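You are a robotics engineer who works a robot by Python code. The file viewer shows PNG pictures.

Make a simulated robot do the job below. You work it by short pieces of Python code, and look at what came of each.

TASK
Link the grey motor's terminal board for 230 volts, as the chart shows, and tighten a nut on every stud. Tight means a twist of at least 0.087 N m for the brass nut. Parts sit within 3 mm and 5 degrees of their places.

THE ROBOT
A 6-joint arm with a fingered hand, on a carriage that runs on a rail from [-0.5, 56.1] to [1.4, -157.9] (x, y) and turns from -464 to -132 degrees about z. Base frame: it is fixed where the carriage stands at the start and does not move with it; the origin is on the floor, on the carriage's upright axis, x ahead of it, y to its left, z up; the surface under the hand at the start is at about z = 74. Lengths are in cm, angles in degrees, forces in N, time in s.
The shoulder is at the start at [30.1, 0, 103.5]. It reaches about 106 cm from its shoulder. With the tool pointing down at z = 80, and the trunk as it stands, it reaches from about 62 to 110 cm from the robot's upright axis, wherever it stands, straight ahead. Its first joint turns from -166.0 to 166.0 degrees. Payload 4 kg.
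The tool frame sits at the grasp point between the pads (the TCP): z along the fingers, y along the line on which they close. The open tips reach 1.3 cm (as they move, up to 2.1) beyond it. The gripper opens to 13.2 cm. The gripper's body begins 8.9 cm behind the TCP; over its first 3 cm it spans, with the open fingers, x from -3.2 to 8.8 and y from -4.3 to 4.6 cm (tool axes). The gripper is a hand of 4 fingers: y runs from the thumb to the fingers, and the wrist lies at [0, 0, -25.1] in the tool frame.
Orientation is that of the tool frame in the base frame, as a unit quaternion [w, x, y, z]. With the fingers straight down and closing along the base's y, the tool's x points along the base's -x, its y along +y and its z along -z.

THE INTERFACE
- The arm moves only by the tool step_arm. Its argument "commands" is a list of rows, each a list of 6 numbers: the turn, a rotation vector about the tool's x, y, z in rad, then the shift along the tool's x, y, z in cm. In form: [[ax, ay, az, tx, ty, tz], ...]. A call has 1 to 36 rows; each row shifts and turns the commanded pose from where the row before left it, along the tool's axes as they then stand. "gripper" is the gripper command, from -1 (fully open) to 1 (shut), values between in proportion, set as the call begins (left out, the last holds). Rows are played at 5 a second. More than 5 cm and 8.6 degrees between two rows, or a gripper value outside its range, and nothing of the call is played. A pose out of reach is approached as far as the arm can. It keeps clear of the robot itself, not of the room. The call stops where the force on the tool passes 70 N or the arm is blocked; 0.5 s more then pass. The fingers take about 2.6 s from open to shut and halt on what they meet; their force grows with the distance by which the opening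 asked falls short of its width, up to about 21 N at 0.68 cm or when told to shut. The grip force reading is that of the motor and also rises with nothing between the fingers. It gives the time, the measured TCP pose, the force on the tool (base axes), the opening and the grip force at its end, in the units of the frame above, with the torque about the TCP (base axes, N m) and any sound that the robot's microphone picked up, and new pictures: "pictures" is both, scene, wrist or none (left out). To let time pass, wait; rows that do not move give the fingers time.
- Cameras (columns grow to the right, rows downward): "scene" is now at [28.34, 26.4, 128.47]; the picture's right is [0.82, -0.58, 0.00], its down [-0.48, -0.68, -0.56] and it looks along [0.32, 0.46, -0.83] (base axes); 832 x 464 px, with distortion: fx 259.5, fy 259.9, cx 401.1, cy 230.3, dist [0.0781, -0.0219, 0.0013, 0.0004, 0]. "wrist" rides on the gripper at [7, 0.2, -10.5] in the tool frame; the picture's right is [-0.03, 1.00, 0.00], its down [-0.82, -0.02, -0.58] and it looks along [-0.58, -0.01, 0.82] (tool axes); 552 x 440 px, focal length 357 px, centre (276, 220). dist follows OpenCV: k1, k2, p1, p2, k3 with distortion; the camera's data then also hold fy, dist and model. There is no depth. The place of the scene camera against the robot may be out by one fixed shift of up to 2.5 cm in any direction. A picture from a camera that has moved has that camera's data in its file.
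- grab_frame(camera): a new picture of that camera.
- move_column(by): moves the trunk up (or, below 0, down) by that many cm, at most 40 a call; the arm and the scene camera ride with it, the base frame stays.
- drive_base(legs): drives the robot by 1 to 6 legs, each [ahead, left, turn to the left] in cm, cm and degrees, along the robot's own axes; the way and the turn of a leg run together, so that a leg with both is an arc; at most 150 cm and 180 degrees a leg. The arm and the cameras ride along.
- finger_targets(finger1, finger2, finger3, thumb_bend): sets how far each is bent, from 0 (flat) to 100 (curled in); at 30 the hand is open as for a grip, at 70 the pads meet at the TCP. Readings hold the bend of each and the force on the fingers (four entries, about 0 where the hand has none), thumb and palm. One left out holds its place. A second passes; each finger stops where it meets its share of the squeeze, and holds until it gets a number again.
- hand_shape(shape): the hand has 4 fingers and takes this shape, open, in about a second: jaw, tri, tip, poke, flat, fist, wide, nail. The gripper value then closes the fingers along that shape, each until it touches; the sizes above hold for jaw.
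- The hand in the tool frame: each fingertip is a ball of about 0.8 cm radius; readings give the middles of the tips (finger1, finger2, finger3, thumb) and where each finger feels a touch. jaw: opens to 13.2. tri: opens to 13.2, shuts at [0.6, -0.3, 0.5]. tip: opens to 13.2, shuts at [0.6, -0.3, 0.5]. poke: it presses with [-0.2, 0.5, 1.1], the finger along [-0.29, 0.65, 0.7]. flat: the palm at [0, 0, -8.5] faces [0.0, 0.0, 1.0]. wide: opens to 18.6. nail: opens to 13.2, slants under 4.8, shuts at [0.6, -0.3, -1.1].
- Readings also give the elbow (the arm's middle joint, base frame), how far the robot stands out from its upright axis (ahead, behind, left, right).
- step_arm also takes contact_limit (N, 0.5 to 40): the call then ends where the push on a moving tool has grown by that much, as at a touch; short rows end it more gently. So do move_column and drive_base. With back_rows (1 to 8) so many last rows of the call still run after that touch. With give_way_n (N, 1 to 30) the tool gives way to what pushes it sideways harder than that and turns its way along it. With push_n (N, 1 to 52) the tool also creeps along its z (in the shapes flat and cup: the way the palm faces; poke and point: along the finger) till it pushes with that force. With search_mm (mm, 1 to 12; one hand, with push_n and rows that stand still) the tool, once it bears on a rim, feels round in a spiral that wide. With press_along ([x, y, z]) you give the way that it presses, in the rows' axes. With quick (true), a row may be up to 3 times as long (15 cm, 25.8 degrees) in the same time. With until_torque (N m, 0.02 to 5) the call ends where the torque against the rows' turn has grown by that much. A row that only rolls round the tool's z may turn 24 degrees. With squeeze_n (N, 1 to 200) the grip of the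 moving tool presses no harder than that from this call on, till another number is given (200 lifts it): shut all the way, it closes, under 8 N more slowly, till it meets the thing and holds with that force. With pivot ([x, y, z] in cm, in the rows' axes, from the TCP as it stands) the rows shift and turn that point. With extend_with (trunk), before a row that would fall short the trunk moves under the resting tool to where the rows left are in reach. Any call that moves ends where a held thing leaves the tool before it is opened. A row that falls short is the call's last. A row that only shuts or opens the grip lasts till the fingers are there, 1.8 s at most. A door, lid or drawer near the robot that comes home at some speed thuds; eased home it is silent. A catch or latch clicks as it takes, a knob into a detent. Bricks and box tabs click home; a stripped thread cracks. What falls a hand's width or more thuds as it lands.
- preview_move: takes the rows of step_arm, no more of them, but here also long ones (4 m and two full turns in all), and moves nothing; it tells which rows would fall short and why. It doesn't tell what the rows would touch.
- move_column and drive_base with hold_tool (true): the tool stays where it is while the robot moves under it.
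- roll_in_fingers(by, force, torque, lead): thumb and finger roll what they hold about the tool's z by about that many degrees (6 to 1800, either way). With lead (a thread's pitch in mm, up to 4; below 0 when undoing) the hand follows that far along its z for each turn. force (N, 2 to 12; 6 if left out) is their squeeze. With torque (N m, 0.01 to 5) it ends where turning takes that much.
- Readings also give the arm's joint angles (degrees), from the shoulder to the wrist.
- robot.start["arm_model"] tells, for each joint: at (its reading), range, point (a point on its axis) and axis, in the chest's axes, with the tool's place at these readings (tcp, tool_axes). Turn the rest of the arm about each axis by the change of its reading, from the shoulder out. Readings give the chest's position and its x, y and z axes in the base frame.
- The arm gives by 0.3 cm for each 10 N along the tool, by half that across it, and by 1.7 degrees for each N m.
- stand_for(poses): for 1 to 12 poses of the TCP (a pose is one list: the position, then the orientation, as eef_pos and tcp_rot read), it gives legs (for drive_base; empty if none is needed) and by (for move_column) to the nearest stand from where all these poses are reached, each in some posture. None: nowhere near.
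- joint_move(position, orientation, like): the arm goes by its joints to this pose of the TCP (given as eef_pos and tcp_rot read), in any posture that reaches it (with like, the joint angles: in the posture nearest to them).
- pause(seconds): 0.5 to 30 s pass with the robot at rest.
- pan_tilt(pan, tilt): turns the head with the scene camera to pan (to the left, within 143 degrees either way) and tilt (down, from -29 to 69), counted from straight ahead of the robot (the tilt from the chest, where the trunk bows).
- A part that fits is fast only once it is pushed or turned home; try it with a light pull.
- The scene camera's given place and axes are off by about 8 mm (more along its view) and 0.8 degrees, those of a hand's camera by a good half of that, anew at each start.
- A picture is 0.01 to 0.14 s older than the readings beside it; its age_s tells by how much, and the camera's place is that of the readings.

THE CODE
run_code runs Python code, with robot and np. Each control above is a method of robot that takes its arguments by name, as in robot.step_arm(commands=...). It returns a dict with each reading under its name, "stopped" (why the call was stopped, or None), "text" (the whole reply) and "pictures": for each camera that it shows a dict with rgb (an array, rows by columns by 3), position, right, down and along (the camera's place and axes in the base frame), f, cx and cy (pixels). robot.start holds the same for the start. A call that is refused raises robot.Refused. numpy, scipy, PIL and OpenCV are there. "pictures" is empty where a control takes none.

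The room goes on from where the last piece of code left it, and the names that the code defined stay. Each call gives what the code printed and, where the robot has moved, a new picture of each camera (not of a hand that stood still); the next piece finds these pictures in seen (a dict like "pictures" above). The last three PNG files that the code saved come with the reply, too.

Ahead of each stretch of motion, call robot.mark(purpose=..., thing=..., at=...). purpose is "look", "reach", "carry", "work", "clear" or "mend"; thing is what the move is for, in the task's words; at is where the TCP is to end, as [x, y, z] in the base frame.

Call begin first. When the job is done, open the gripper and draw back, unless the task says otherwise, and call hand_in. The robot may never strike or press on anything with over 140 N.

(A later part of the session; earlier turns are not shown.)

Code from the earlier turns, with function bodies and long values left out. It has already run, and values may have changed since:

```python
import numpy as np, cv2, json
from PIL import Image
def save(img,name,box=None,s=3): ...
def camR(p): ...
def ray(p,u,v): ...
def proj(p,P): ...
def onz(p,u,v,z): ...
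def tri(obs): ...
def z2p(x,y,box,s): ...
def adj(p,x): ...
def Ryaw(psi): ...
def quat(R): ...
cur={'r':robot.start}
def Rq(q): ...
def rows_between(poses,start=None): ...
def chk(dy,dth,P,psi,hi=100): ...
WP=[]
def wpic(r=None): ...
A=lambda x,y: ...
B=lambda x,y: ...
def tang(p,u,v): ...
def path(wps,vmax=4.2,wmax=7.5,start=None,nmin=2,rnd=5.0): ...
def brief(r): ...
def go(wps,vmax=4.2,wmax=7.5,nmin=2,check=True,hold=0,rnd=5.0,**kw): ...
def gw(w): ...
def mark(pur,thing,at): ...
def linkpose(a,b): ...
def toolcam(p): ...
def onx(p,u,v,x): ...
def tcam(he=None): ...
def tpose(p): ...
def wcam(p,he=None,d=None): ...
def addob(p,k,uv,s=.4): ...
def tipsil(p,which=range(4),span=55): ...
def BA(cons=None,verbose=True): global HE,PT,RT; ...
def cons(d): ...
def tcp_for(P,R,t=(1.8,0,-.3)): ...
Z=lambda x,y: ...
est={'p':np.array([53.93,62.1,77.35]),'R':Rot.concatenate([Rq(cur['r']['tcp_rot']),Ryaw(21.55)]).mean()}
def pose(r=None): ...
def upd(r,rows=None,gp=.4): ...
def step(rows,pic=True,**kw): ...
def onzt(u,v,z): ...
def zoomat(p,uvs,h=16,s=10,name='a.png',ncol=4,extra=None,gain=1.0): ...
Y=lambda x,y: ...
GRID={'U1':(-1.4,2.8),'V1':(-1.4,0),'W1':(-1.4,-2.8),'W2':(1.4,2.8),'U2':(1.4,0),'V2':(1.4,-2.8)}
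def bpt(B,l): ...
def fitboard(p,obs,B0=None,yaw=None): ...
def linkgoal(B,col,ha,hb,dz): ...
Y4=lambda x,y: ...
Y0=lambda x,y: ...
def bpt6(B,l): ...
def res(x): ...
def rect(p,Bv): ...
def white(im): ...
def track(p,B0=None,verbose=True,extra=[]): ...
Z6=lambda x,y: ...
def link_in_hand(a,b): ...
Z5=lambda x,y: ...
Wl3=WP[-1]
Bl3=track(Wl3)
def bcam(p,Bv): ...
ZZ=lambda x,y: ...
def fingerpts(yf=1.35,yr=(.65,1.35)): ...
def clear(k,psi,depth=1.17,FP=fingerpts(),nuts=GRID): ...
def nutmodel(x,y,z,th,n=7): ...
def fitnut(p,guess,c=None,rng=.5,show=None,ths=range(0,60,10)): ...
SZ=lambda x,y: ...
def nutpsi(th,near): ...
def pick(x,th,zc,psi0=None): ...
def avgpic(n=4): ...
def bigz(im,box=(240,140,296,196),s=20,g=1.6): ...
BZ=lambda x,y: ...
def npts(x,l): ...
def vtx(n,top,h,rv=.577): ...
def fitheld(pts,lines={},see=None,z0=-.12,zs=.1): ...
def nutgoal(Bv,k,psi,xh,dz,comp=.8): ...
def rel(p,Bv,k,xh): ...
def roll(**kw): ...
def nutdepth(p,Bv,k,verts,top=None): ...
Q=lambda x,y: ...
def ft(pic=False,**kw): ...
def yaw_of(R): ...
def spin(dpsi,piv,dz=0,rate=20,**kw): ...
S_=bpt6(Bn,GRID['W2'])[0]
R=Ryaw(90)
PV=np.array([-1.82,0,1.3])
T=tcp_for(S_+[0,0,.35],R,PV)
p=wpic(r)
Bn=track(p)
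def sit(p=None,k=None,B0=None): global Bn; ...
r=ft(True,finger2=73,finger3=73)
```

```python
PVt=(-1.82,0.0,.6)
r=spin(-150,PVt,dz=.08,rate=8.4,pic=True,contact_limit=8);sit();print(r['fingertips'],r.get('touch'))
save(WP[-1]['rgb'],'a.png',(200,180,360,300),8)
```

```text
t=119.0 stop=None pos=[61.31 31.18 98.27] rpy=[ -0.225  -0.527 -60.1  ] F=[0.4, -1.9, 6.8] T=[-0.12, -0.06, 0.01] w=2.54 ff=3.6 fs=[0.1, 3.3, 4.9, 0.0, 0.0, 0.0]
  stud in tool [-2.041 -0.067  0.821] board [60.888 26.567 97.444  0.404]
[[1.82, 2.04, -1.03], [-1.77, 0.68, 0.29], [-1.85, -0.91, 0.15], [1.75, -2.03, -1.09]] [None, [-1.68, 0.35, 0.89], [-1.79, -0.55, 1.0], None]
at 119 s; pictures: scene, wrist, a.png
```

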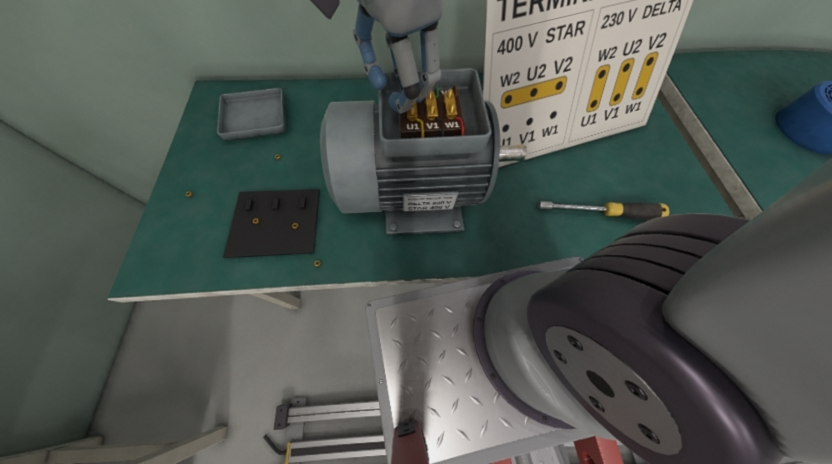

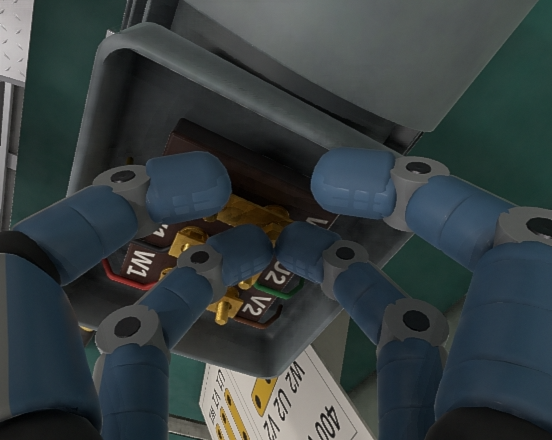

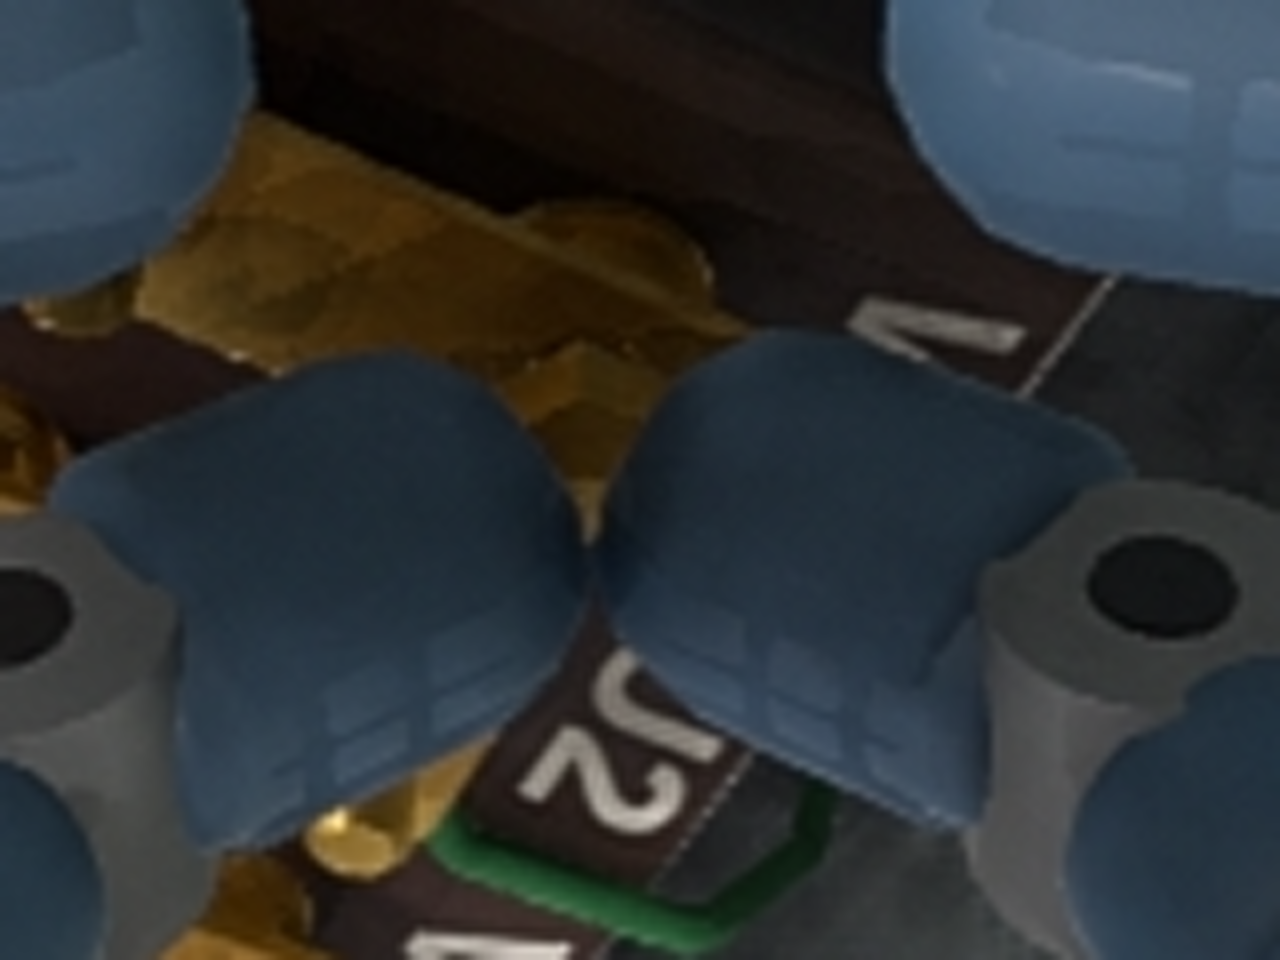

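```python
mark('mend','nut',pose()[0])
r=ft(True,finger2=66,finger3=66);est['p']=np.array(r['eef_pos']);WP[-1]['tp']=pose();sit()
def look(name='a.png',h=26,s=20,g=1.8,p=None,k=None):
    p=p or WP[-1];uv=proj(wcam(p),bpt6(Bn,[*GRID[k or cur['stud']],-.3]))[0];u0,v0=int(uv[0])-h,int(uv[1])-h
    cur['zb']=(u0,v0,s);Image.fromarray(bigz(p['rgb'],(u0,v0,u0+2*h,v0+2*h),s,g)).save(name)
def LZ(x,y):u0,v0,s=cur['zb'];return z2p(x,y,(u0,v0),s)
look()
```

```text
t=120.3 stop=None pos=[61.2  31.18 97.92] rpy=[ -0.141  -0.214 -59.845] F=[0.8, 0.2, -0.2] T=[-0.01, -0.04, 0.03] w=2.54 ff=0.1 fs=[0.1, 0.1, 0.1, 0.1, 0.0, 0.0]
  bend [68.0, 67.0, 68.0, 52.0] tips [[1.82, 2.04, -1.03], [-1.81, 1.41, 0.44], [-1.82, -1.32, 0.3], [1.75, -2.03, -1.09]] touch None
  stud in tool [-2.075 -0.067  0.53 ] board [60.794 26.54  97.384  0.34 ]
at 120 s; pictures: scene, wrist, a.png
```

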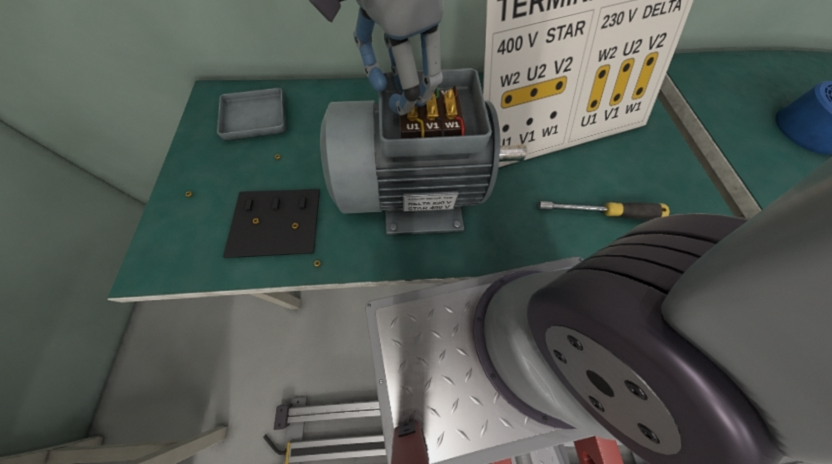

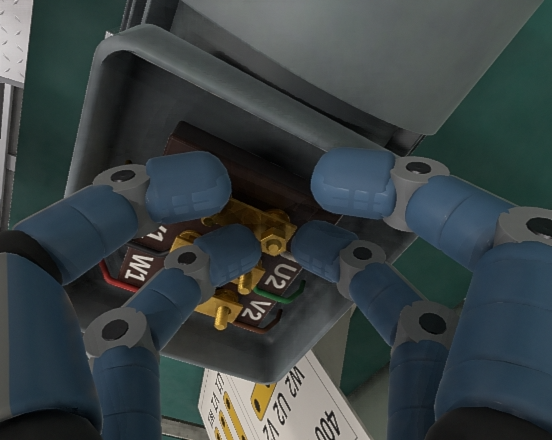

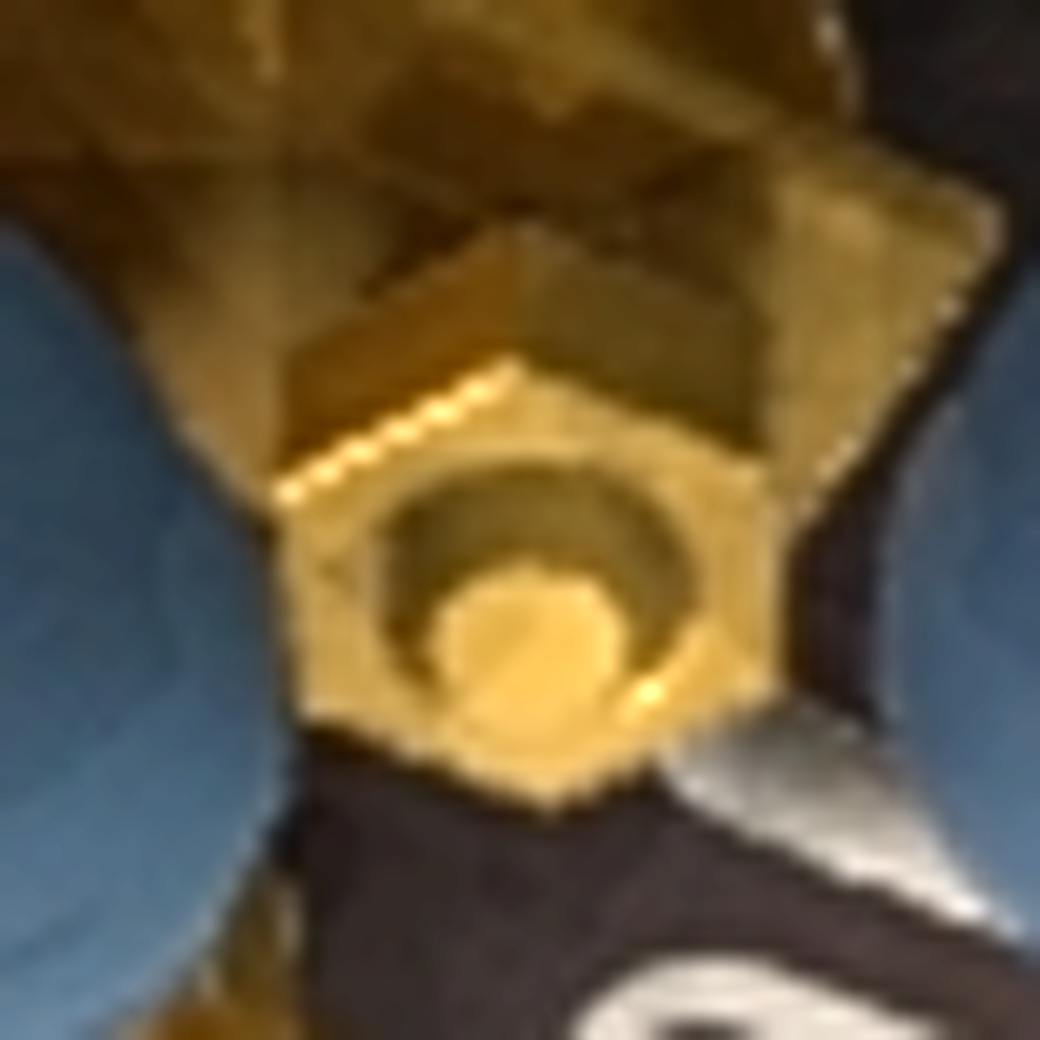

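```python
nutdepth(WP[-1],Bn,'W2',[LZ(515,362),LZ(778,465),LZ(782,700),LZ(552,815),LZ(300,718),LZ(272,495)],LZ(533,650))
c=tcam()
print('jaw open: finger1 distal pin',onx(c,523,163,2.6),'mid?',onx(c,546,226,2.65),'finger2 distal',onx(c,478,262,-1.05))
print('bend63 f2 distal',onx(c,373,253,-1.05),'mid',onx(c,440,323,-1.0))
print('nail f2 distal',onx(c,398,267,-1.05))
```

```text
nut top z -0.176 flat normal 31.2 rms 0.17 off [-0.166  1.223]
jaw open: finger1 distal pin [ 2.6    6.832 -1.904] mid? [ 2.65   5.661 -4.801] finger2 distal [-1.05   6.749 -1.771]
bend63 f2 distal [-1.05   3.429 -1.192] mid [-1.     4.58  -4.244]
nail f2 distal [-1.05   4.085 -1.923]
at 120 s; pictures: none, as the robot has not moved
```

```python
BW=np.array([60.82,26.62,97.40,.42,0,-.1])   # board, at yaw 0 about +0.13 in x
S_=bpt6(BW,GRID['W2'])[0]+[.13,0,0];R=Ryaw(10)
mark('reach','nut',tcp_for(S_,R,(-1.8,4.5,.6)))
p,R0=pose()
r=go([(p+[0,0,1.4],R0)],vmax=1.5,pic=False,gripper=gw(4.0),squeeze_n=200)
r=ft(finger2=40)
T=tcp_for(S_,R,(-1.8,4.0,2.1))
r=go([(T,R)],hold=1);print(r['bend'],r['fingertips']);sit()
save(WP[-1]['rgb'],'a.png',(280,110,520,330),5)
```

```text
t=121.4 stop=None pos=[61.31 31.18 99.41] rpy=[ -0.141  -0.214 -59.845] F=[0.3, -0.3, 0.9] T=[0.0, 0.01, 0.02] w=3.96 ff=0.0 fs=[0.0, 0.0, 0.0, 0.0, 0.0, 0.0]
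t=122.6 stop=None pos=[61.31 31.18 99.4 ] rpy=[ -0.141  -0.214 -59.845] F=[-0.3, -0.5, 0.8] T=[-0.02, 0.03, -0.04] w=4.13 ff=0.0 fs=[0.0, 0.0, 0.0, 0.0, 0.1, 0.0]
  bend [62.0, 54.0, 62.0, 46.0] tips [[1.79, 2.84, -1.11], [-1.75, 3.7, -0.16], [-1.81, -2.83, -1.06], [1.74, -2.83, -1.21]] touch None
t=125.4 stop=None pos=[61.15 25.08 99.41] rpy=[ 0.248  0.208 10.099] F=[0.1, -0.3, -0.2] T=[-0.03, 0.01, -0.02] w=4.11 ff=0.0 fs=[0.0, 0.0, 0.0, 0.0, 0.0, 0.0]
[62.0, 40.0, 62.0, 40.0] [[1.79, 2.84, -1.11], [-1.76, 5.69, 0.46], [-1.81, -2.83, -1.06], [1.74, -2.83, -1.21]]
  stud in tool [-1.828  4.128  2.027] board [60.9   26.719 97.436  0.186]
at 125 s; pictures: scene, wrist, a.png
```

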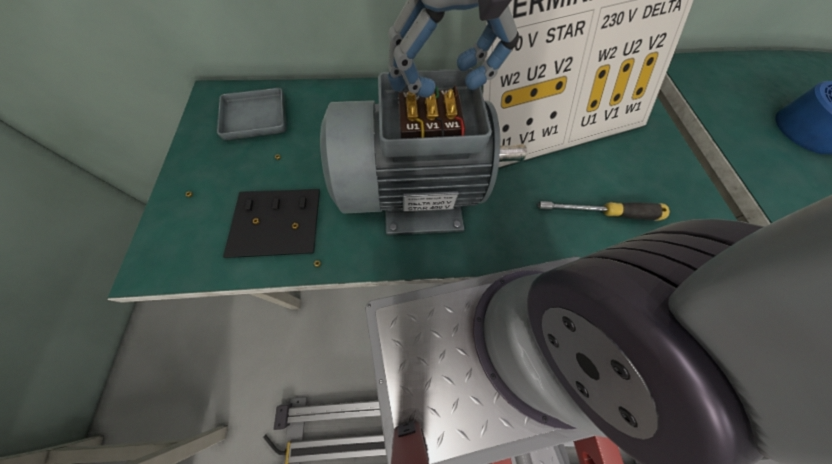

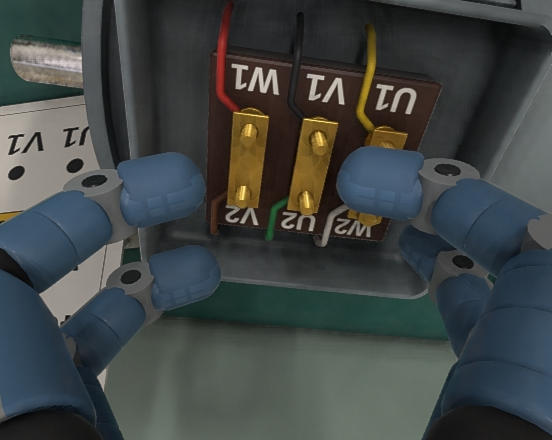

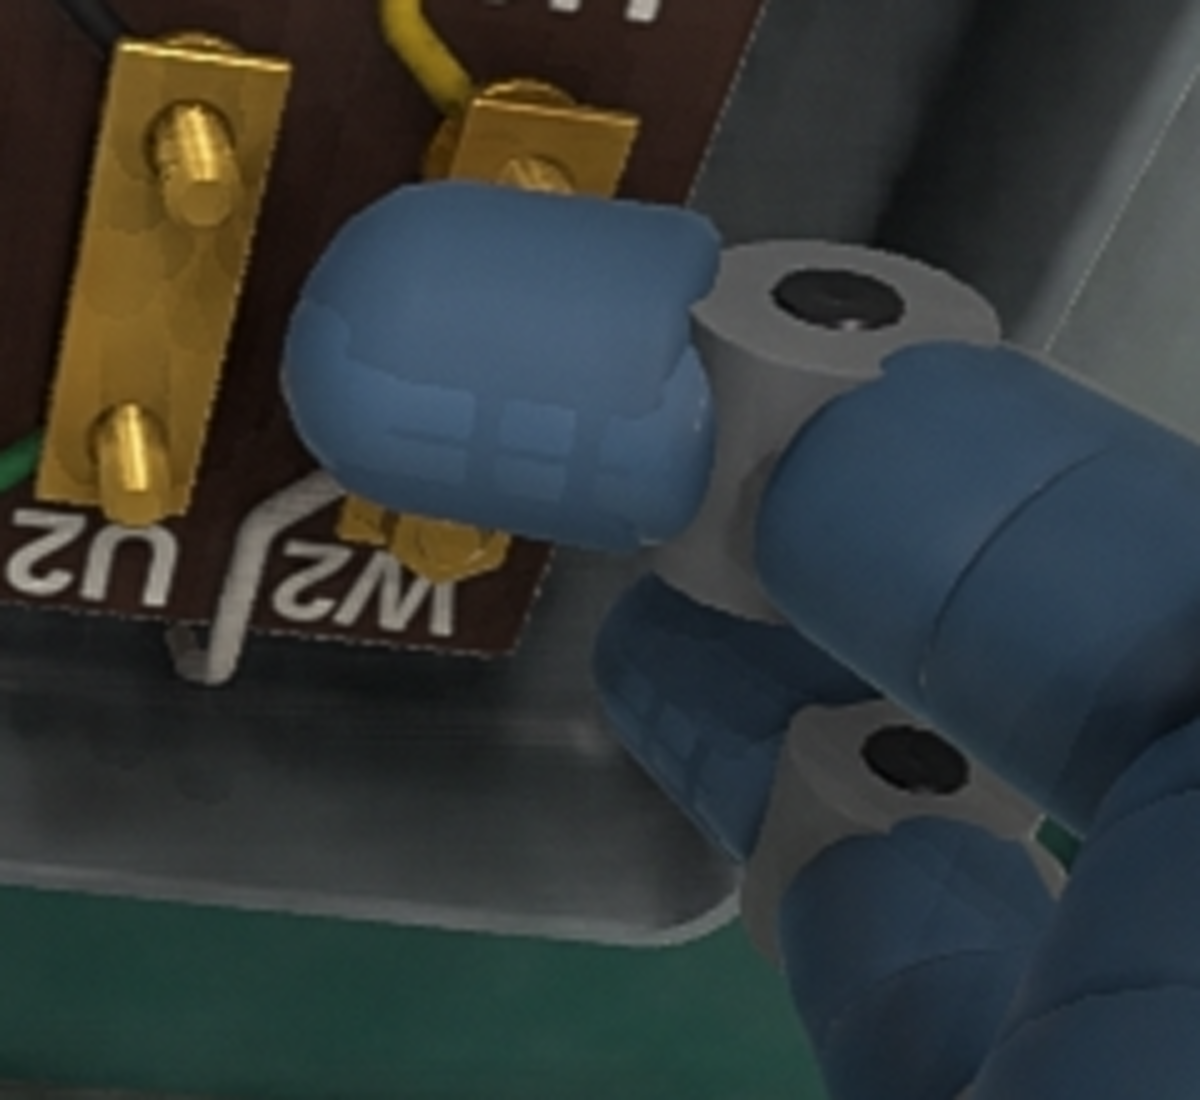

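```python
print(onx(tcam(),462.6,261.5,-1.05))
F2=np.array([-1.82,5.69,.46])
def orbit(s,pts,**kw):
    """s: stud top in the tool frame now; pts: (angle, radius, depth of the tip's middle under the stud top)"""
    rows=[];prev=np.zeros(3)
    for a,rho,dep in pts:
        t=s+[rho*np.cos(np.radians(a)),rho*np.sin(np.radians(a)),dep]-F2
        rows.append([0,0,0,*(t-prev)]);prev=t
    r=step(rows,**kw);R=pose()[1]
    print('  force in tool',R.inv().apply(r['wrist_force']),'tip',r['fingertips'][1],'touch',r.get('touch'))
    return s-prev
s=sit()
mark('work','nut',pose()[0]+[0,0,-1.9])
pts=[(90,1.56,-1.0),(90,1.56,-.3),(90,1.5,.15),(95,1.35,.28),(110,1.12,.28)]+[(a,1.02,.28) for a in range(130,271,20)]
s=orbit(s,pts,contact_limit=14);print(s);sit()
save(WP[-1]['rgb'],'a.png',(330,160,510,330),6)
```

```text
[-1.05   6.264 -1.729]
  stud in tool [-1.828  4.128  2.027] board [60.9   26.719 97.436  0.186]
t=128.8 stop=stopped in row 13: the force on the tool changed by as much as was asked; the commanded pose now lies on the row's line, as far along as the tool got pos=[62.47 23.03 97.62] rpy=[ 0.21  -0.247  9.061] F=[3.7, 5.5, -1.1] T=[-0.04, -0.02, -0.22] w=4.11 ff=4.8 fs=[0.1, 9.2, 0.0, 0.0, 0.0, 0.0]
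  force in tool [-4.584  4.786  1.108] tip [-1.79, 6.35, 0.41] touch [None, [-1.32, 6.69, 1.09], None, None]
[-1.82  6.71  0.18]
  stud in tool [-0.873  6.344  0.174] board [60.902 26.603 97.466  1.128]
at 129 s; pictures: scene, wrist, a.png
```

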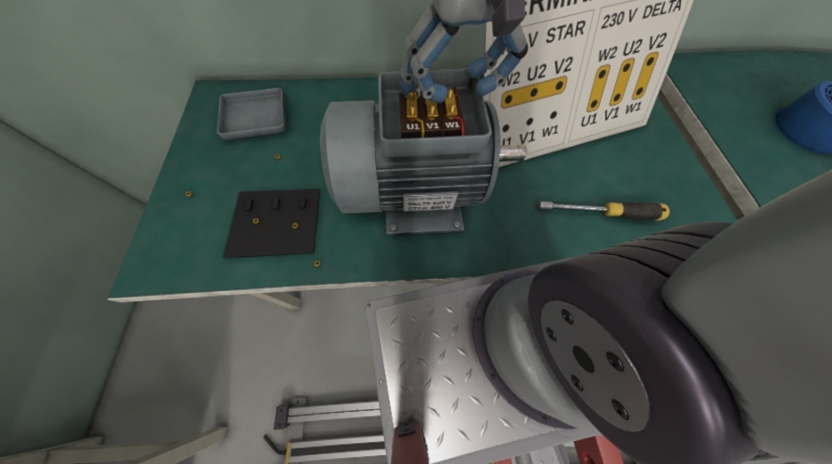

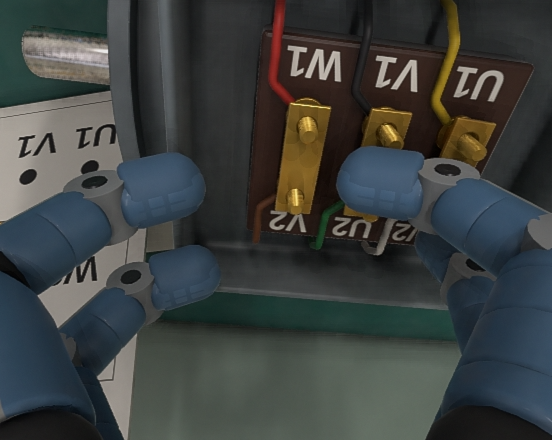

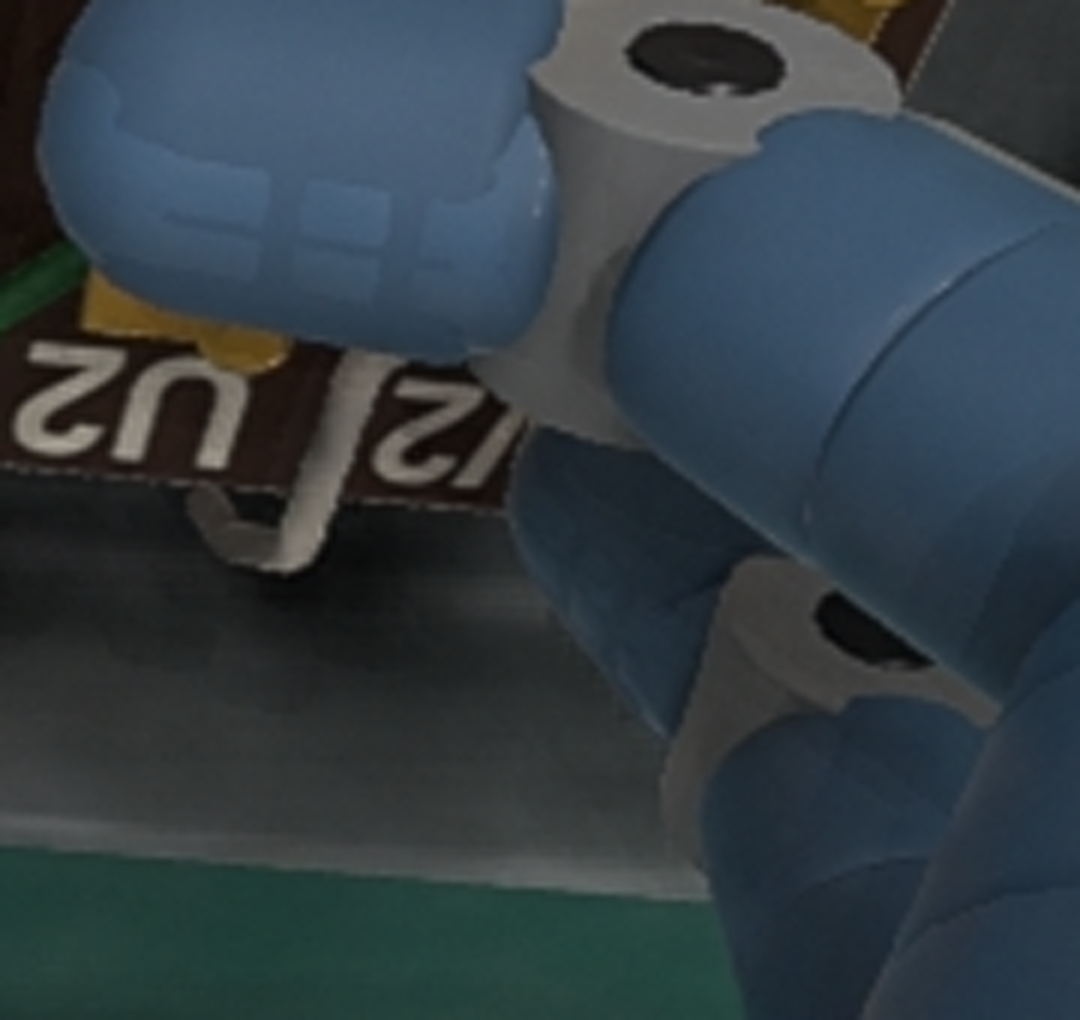

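```python
mark('mend','nut',pose()[0]+[0,0,1.8])
p,R=pose()
r=go([(p+R.apply([-.5,.4,0]),R),(p+R.apply([-.6,1.2,-1.2]),R),(p+R.apply([.3,3.8,-1.9]),R)],vmax=1.5,rnd=.4,hold=1);print(r['fingertips']);s=sit()
look()
```

```text
t=130.4 stop=None pos=[61.38 26.48 99.44] rpy=[ 0.259  0.322 10.099] F=[0.3, 0.2, 0.1] T=[0.01, 0.0, 0.02] w=4.14 ff=0.1 fs=[0.0, 0.1, 0.1, 0.0, 0.1, 0.0]
[[1.79, 2.84, -1.11], [-1.81, 4.96, 0.71], [-1.81, -2.83, -1.06], [1.74, -2.83, -1.21]]
  stud in tool [-1.429  2.795  2.065] board [61.001 26.822 97.419  0.166]
at 130 s; pictures: scene, wrist, a.png
```

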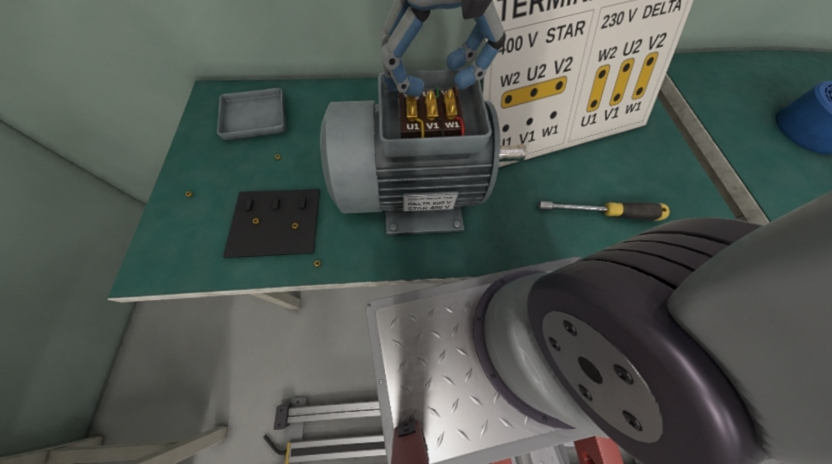

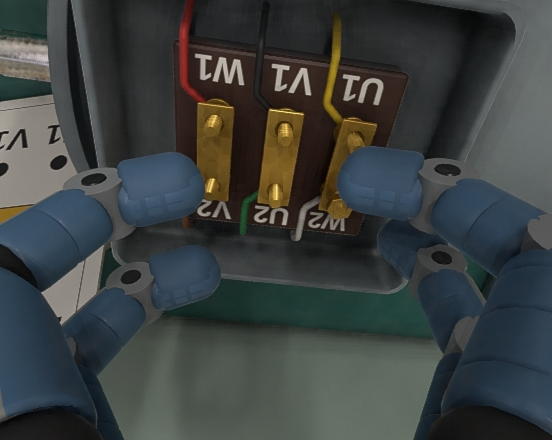

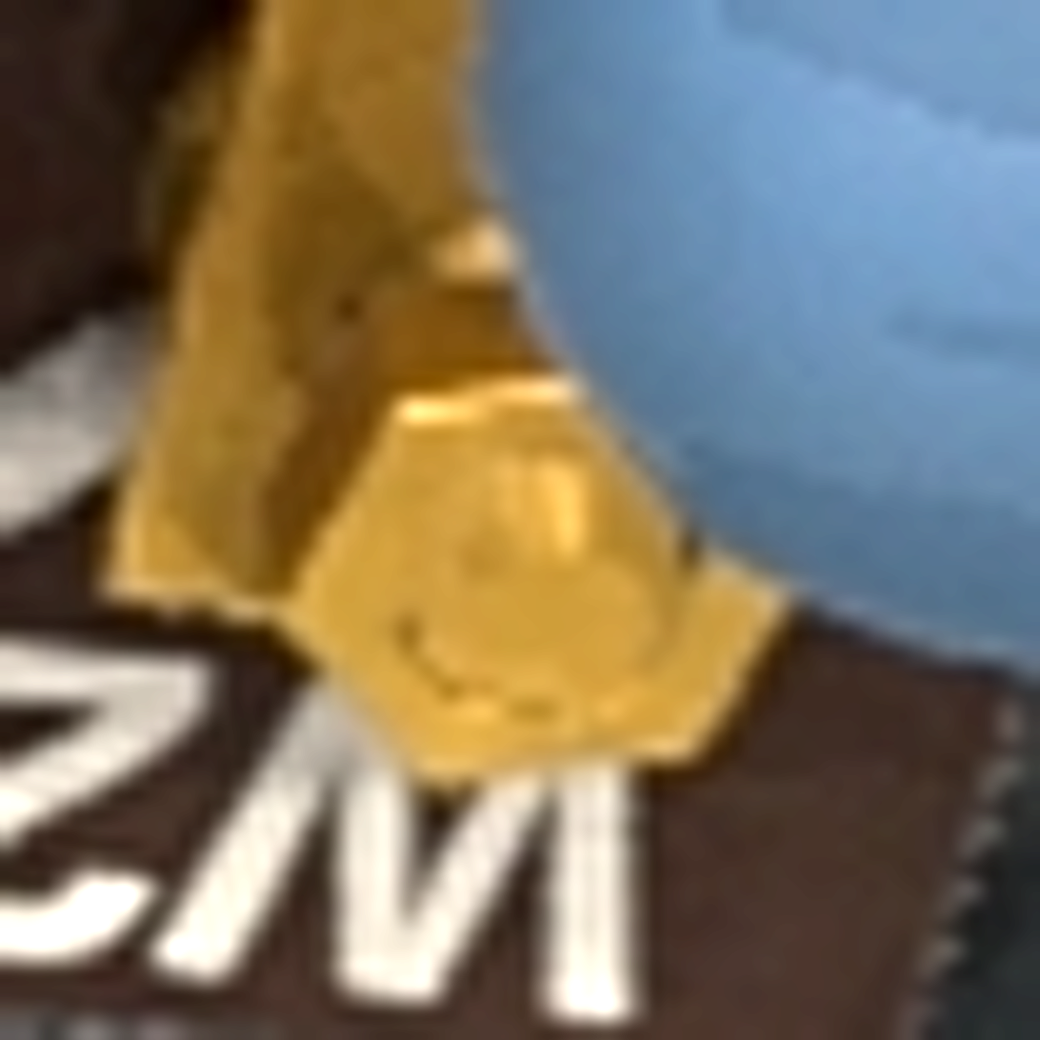

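```python
nutdepth(WP[-1],Bn,'W2',[LZ(402,405),LZ(280,610),LZ(428,788),LZ(700,757)])
print(cur['r']['bend'])
```

```text
nut top z -0.152 flat normal 16.7 rms 0.35 off [0. 0.]
[62.0, 45.0, 62.0, 40.0]
at 130 s; pictures: none, as the robot has not moved
```

```python
B0=np.array([60.78,26.63,97.41,.42,0,-.1])
PVc=np.array([-1.68,0.0,.5])     # pivot for commands
PVm=np.array([-1.82,0.0])        # the same point as the camera measures it
def Bpsi(psi):
    b=B0.copy();b[:2]+=.14*np.array([np.cos(np.radians(psi)),np.sin(np.radians(psi))]);return b
def sit(p=None,k=None,quiet=False):
    global Bn
    p=p or WP[-1];t,R=p['tp'];b=track(p,B0=Bpsi(yaw_of(R)),verbose=False)
    if b is None: Bn=Bpsi(yaw_of(R))
    else: Bn=b
    s=R.inv().apply(bpt6(Bn,GRID[k or cur['stud']])[0]-t)
    if not quiet:print('  stud in tool',s,'board',Bn[:4])
    return s
r=ft(finger2=66.3,finger3=66.3)
R=Ryaw(70);S_=bpt6(B0,GRID['W2'])[0]
mark('reach','nut',tcp_for(S_,R,(-1.68,0,.2)))
T=tcp_for(S_,R,(-1.68,0,1.6))
r=go([(T,R)],hold=2);print(r['bend'],r['fingertips']);s=sit()
```

```text
t=131.7 stop=None pos=[61.36 26.51 99.45] rpy=[ 0.259  0.322 10.099] F=[0.2, -0.6, -0.7] T=[0.0, 0.01, 0.02] w=4.12 ff=0.1 fs=[0.0, 0.0, 0.0, 0.0, 0.0, 0.0]
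  bend [62.0, 65.0, 70.0, 44.0] tips [[1.79, 2.84, -1.11], [-1.79, 1.5, 0.52], [-1.85, -1.26, -0.31], [1.74, -2.83, -1.21]] touch None
t=134.5 stop=None pos=[61.59 27.95 99.04] rpy=[ 0.198  0.281 70.304] F=[-0.2, -1.7, 1.0] T=[0.02, -0.04, -0.05] w=4.12 ff=0.0 fs=[0.0, 0.0, 0.0, 0.0, 0.0, 0.0]
[62.0, 66.0, 66.0, 40.0] [[1.79, 2.84, -1.11], [-1.79, 1.5, 0.52], [-1.85, -1.38, 0.48], [1.74, -2.83, -1.21]]
  stud in tool [-1.854 -0.03   1.63 ] board [60.856 26.823 97.392  0.218]
at 135 s; pictures: scene, wrist
```

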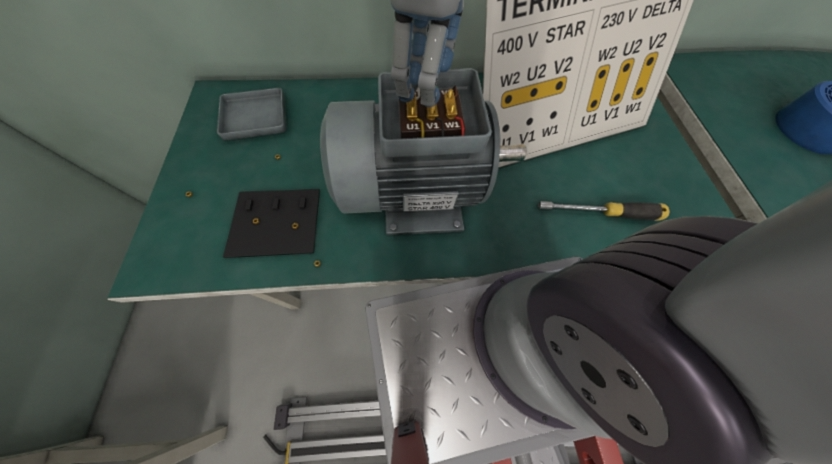

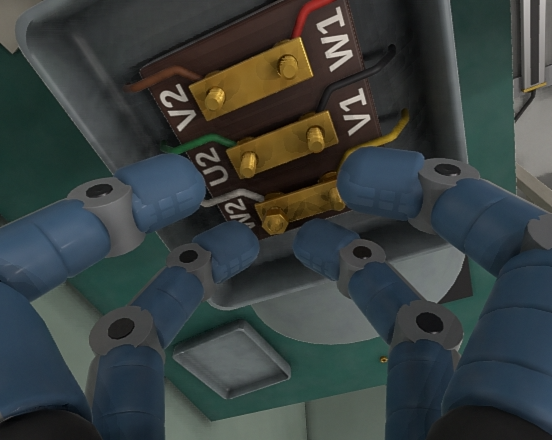

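```python
def shift(d,n=2,**kw):
    d=np.array(d,float);return step([[0,0,0,*(d/n)]]*n,**kw)
ZS=0.25  # stud top in tool z while turning
d=s-[*PVm,ZS]
r=shift(d,3,squeeze_n=8,contact_limit=5,pic=True);sit()
mark('work','nut',pose()[0])
r=ft(finger2=70,finger3=70)
r=spin(-300,PVc,rate=15,quick=True,pic=True);sit();print(r['fingertips'][1:3],r.get('touch'),r['joint angles'])
r=ft(True,finger2=66.3,finger3=66.3);sit();look()
```

```text
t=135.9 stop=stopped in row 3: the force on the tool changed by as much as was asked; the commanded pose now lies on the row's line, as far along as the tool got pos=[61.64 27.87 97.79] rpy=[ 0.198  0.281 70.21 ] F=[1.2, 0.2, 1.8] T=[0.06, 0.04, -0.02] w=4.14 ff=0.7 fs=[0.0, 1.0, 0.0, 0.0, 0.0, 0.0]
  stud in tool [-1.819  0.004  0.436] board [60.872 26.772 97.354  0.357]
t=137.2 stop=None pos=[61.56 27.94 97.92] rpy=[ 0.198  0.281 70.21 ] F=[0.8, 0.2, 3.2] T=[0.06, 0.02, -0.02] w=4.11 ff=2.9 fs=[0.0, 4.1, 1.9, 0.1, 0.1, 0.0]
  bend [62.0, 67.0, 67.0, 42.0] tips [[1.79, 2.84, -1.11], [-1.81, 1.17, 0.63], [-1.77, -1.26, 0.73], [1.74, -2.83, -1.21]] touch [None, [-1.6, 0.92, 1.2], [-1.72, -0.6, 0.76], None]
t=139.8 stop=stopped in row 11: the held thing left the tool; the commanded pose is now the measured one pos=[61.2  30.5  97.71] rpy=[ -0.481  -0.542 -59.999] F=[2.6, -5.3, -1.5] T=[-0.08, -0.05, 0.01] w=4.12 ff=4.8 fs=[0.0, 1.5, 7.3, 0.0, 0.0, 0.0]
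  stud in tool [-1.548  0.17   0.34 ] board [60.746 26.428 97.378  0.513]
[[-1.83, 1.29, 0.59], [-1.78, -1.14, 0.71]] [None, [-1.72, 0.47, 0.55], [-1.4, -0.99, 1.39], None] [-17.6, 2.3, 0.0, 130.9, -0.8, 47.3, -1.8]
t=141.3 stop=None pos=[61.32 30.7  97.72] rpy=[ -0.382  -0.484 -59.843] F=[-0.2, -0.8, 0.5] T=[-0.04, -0.01, 0.02] w=4.12 ff=1.9 fs=[0.0, 1.0, 3.2, 0.1, 0.1, 0.0]
  bend [62.0, 67.0, 66.0, 44.0] tips [[1.79, 2.84, -1.11], [-1.83, 1.29, 0.59], [-1.82, -1.23, 0.77], [1.74, -2.83, -1.21]] touch [None, [-1.62, 0.58, 0.65], [-1.39, -1.11, 1.32], None]
  stud in tool [-1.596  0.123  0.361] board [60.772 26.446 97.364  0.389]
at 141 s; pictures: scene, wrist, a.png
```

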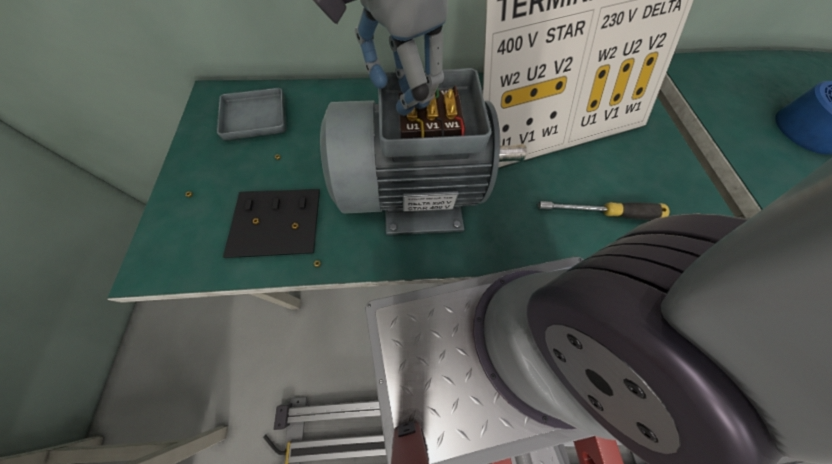

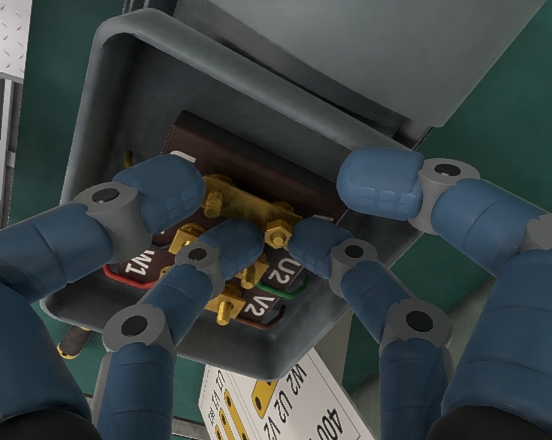

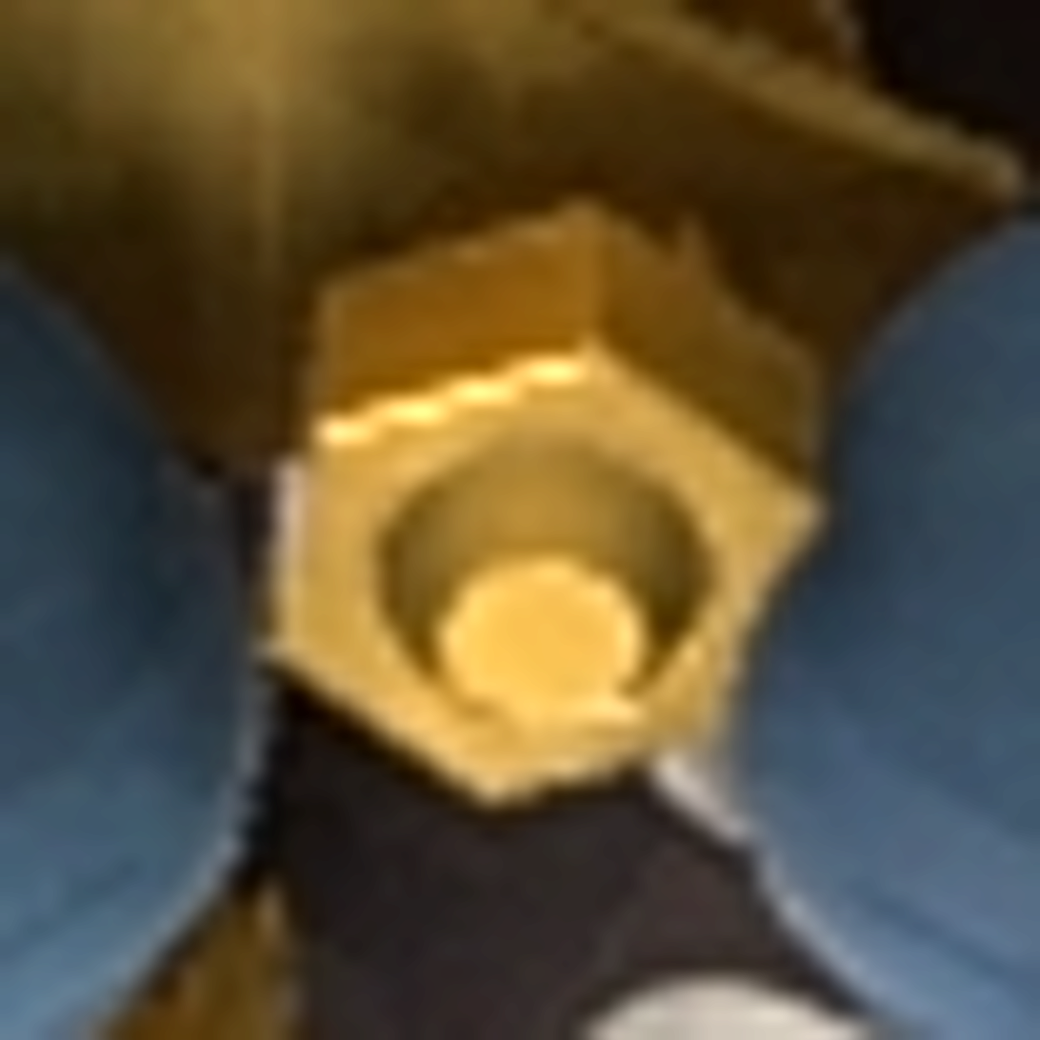

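```python
nutdepth(WP[-1],Bn,'W2',[LZ(598,355),LZ(822,510),LZ(500,805),LZ(262,655),LZ(322,432)],LZ(540,640))
Wc=WP[-1];cC=bcam(Wc,Bn)
W90=[w for w in WP if 'tp' in w and abs(yaw_of(w['tp'][1])-90)<2][-4]
print(W90['tips'])
c90=bcam(W90,track(W90,B0=Bpsi(90)))
save(W90['rgb'],'a.png',(230,40,390,240),6)
for z in(-.9,-1,-1.1,-1.2):print(z,onz(cC,*LZ(1022,180),z)[:2],onz(bcam(Wl3,Bl3),*ZZ(1040,787),z)[:2])
```

```text
nut top z -0.175 flat normal 17.3 rms 0.25 off [-0.176  0.58 ]
[[1.82, 2.04, -1.03], [-1.71, 1.05, -0.27], [-1.73, -0.93, -0.24], [1.75, -2.03, -1.09]]
board [60.694 26.761 97.375  0.525 -0.222 -0.005] n 9 rms 0.16
-0.9 [2.039 3.644] [2.067 3.515]
-1 [2.078 3.586] [2.117 3.517]
-1.1 [2.117 3.527] [2.167 3.518]
-1.2 [2.156 3.469] [2.216 3.52 ]
at 141 s; pictures: a.png
```

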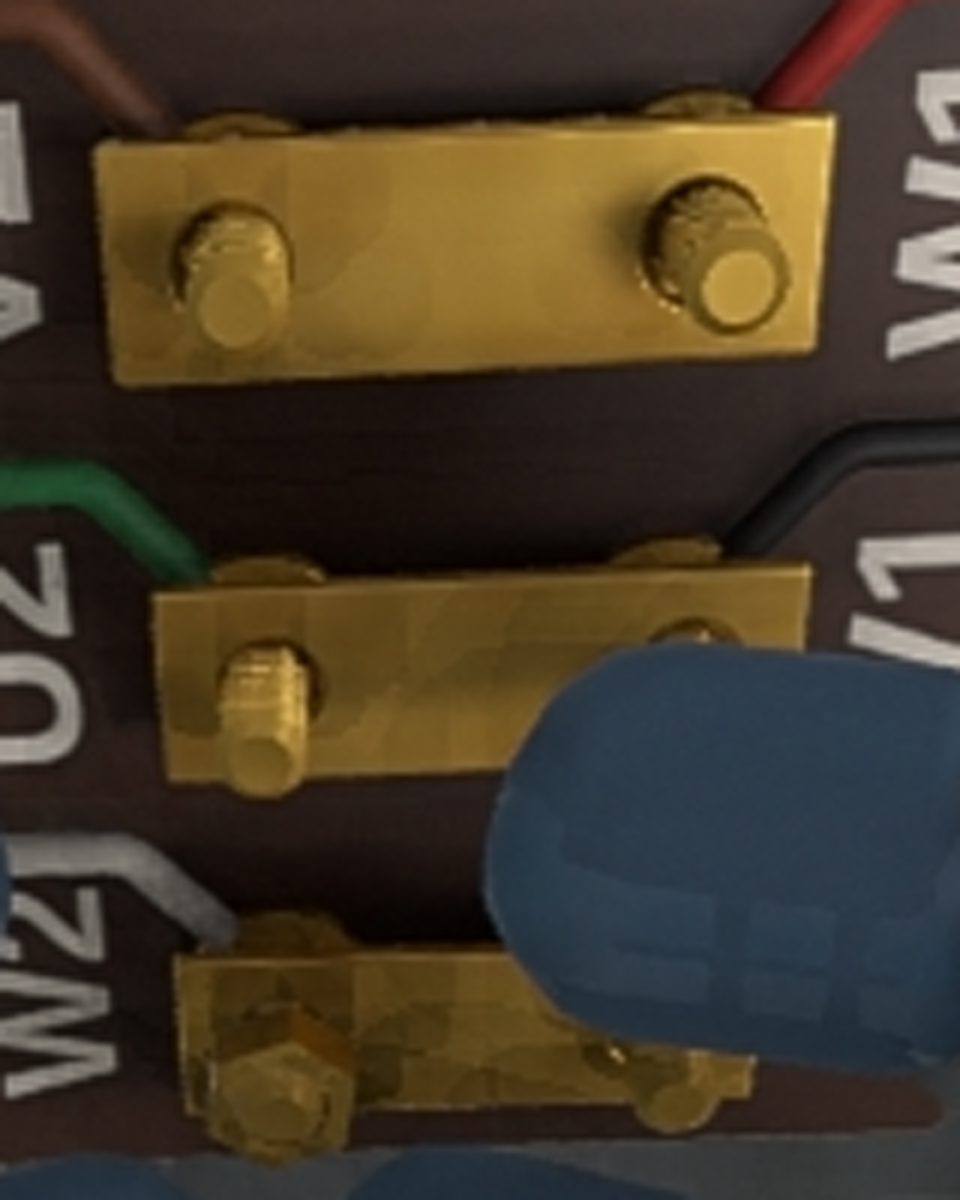

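```python
ZS=0.58
s=sit();d=s-[*PVm,ZS]
r=step([[0,0,0,0,0,-.25],[0,0,0,d[0],d[1],d[2]+.25],[0]*6],squeeze_n=12);s=sit();print(r['fingertips'][1:3])
r=ft(True,finger2=70.5,finger3=70.5);sit();look('b.png')
r=spin(-85,PVc,rate=8.4,pic=True);sit();print(r['fingertips'][1:3],r.get('touch'));look()
```

```text
stud in tool [-1.596  0.123  0.361] board [60.772 26.446 97.364  0.389]
t=142.4 stop=None pos=[61.42 30.84 97.89] rpy=[ -0.426  -0.64  -59.587] F=[3.2, -8.6, -0.7] T=[-0.12, -0.05, 0.11] w=4.11 ff=5.3 fs=[0.1, 0.0, 10.7, 0.0, 0.1, 0.0]
  stud in tool [-1.66  -0.095  0.523] board [60.68  26.541 97.402  0.344]
[[-1.83, 1.29, 0.59], [-1.82, -1.5, 0.67]]
t=143.8 stop=None pos=[61.47 31.06 98.1 ] rpy=[ -0.283  -0.427 -59.745] F=[3.6, -0.5, -0.1] T=[0.03, -0.05, 0.06] w=4.11 ff=2.1 fs=[0.1, 3.3, 0.0, 0.0, 0.0, 0.0]
  bend [62.0, 69.0, 61.0, 42.0] tips [[1.79, 2.84, -1.11], [-1.81, 0.86, 0.55], [-1.84, -2.27, 0.6], [1.74, -2.83, -1.21]] touch [None, [-1.69, 0.23, 0.66], None, None]
  stud in tool [-1.858 -0.237  0.526] board [60.726 26.384 97.48   0.45 ]
t=146.8 stop=None pos=[63.68 30.41 98.  ] rpy=[   0.437   -0.139 -144.616] F=[3.2, -2.8, 1.4] T=[0.0, 0.0, 0.11] w=4.14 ff=2.7 fs=[0.1, 4.8, 0.0, 0.0, 0.0, 0.0]
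  stud in tool [-1.968 -0.109  0.603] board [60.555 26.578 97.408 -0.03 ]
[[-1.81, 0.86, 0.55], [-1.76, -2.38, 0.29]] [None, [-1.91, 0.37, 0.82], None, None]
at 147 s; pictures: scene, wrist, b.png, a.png
```

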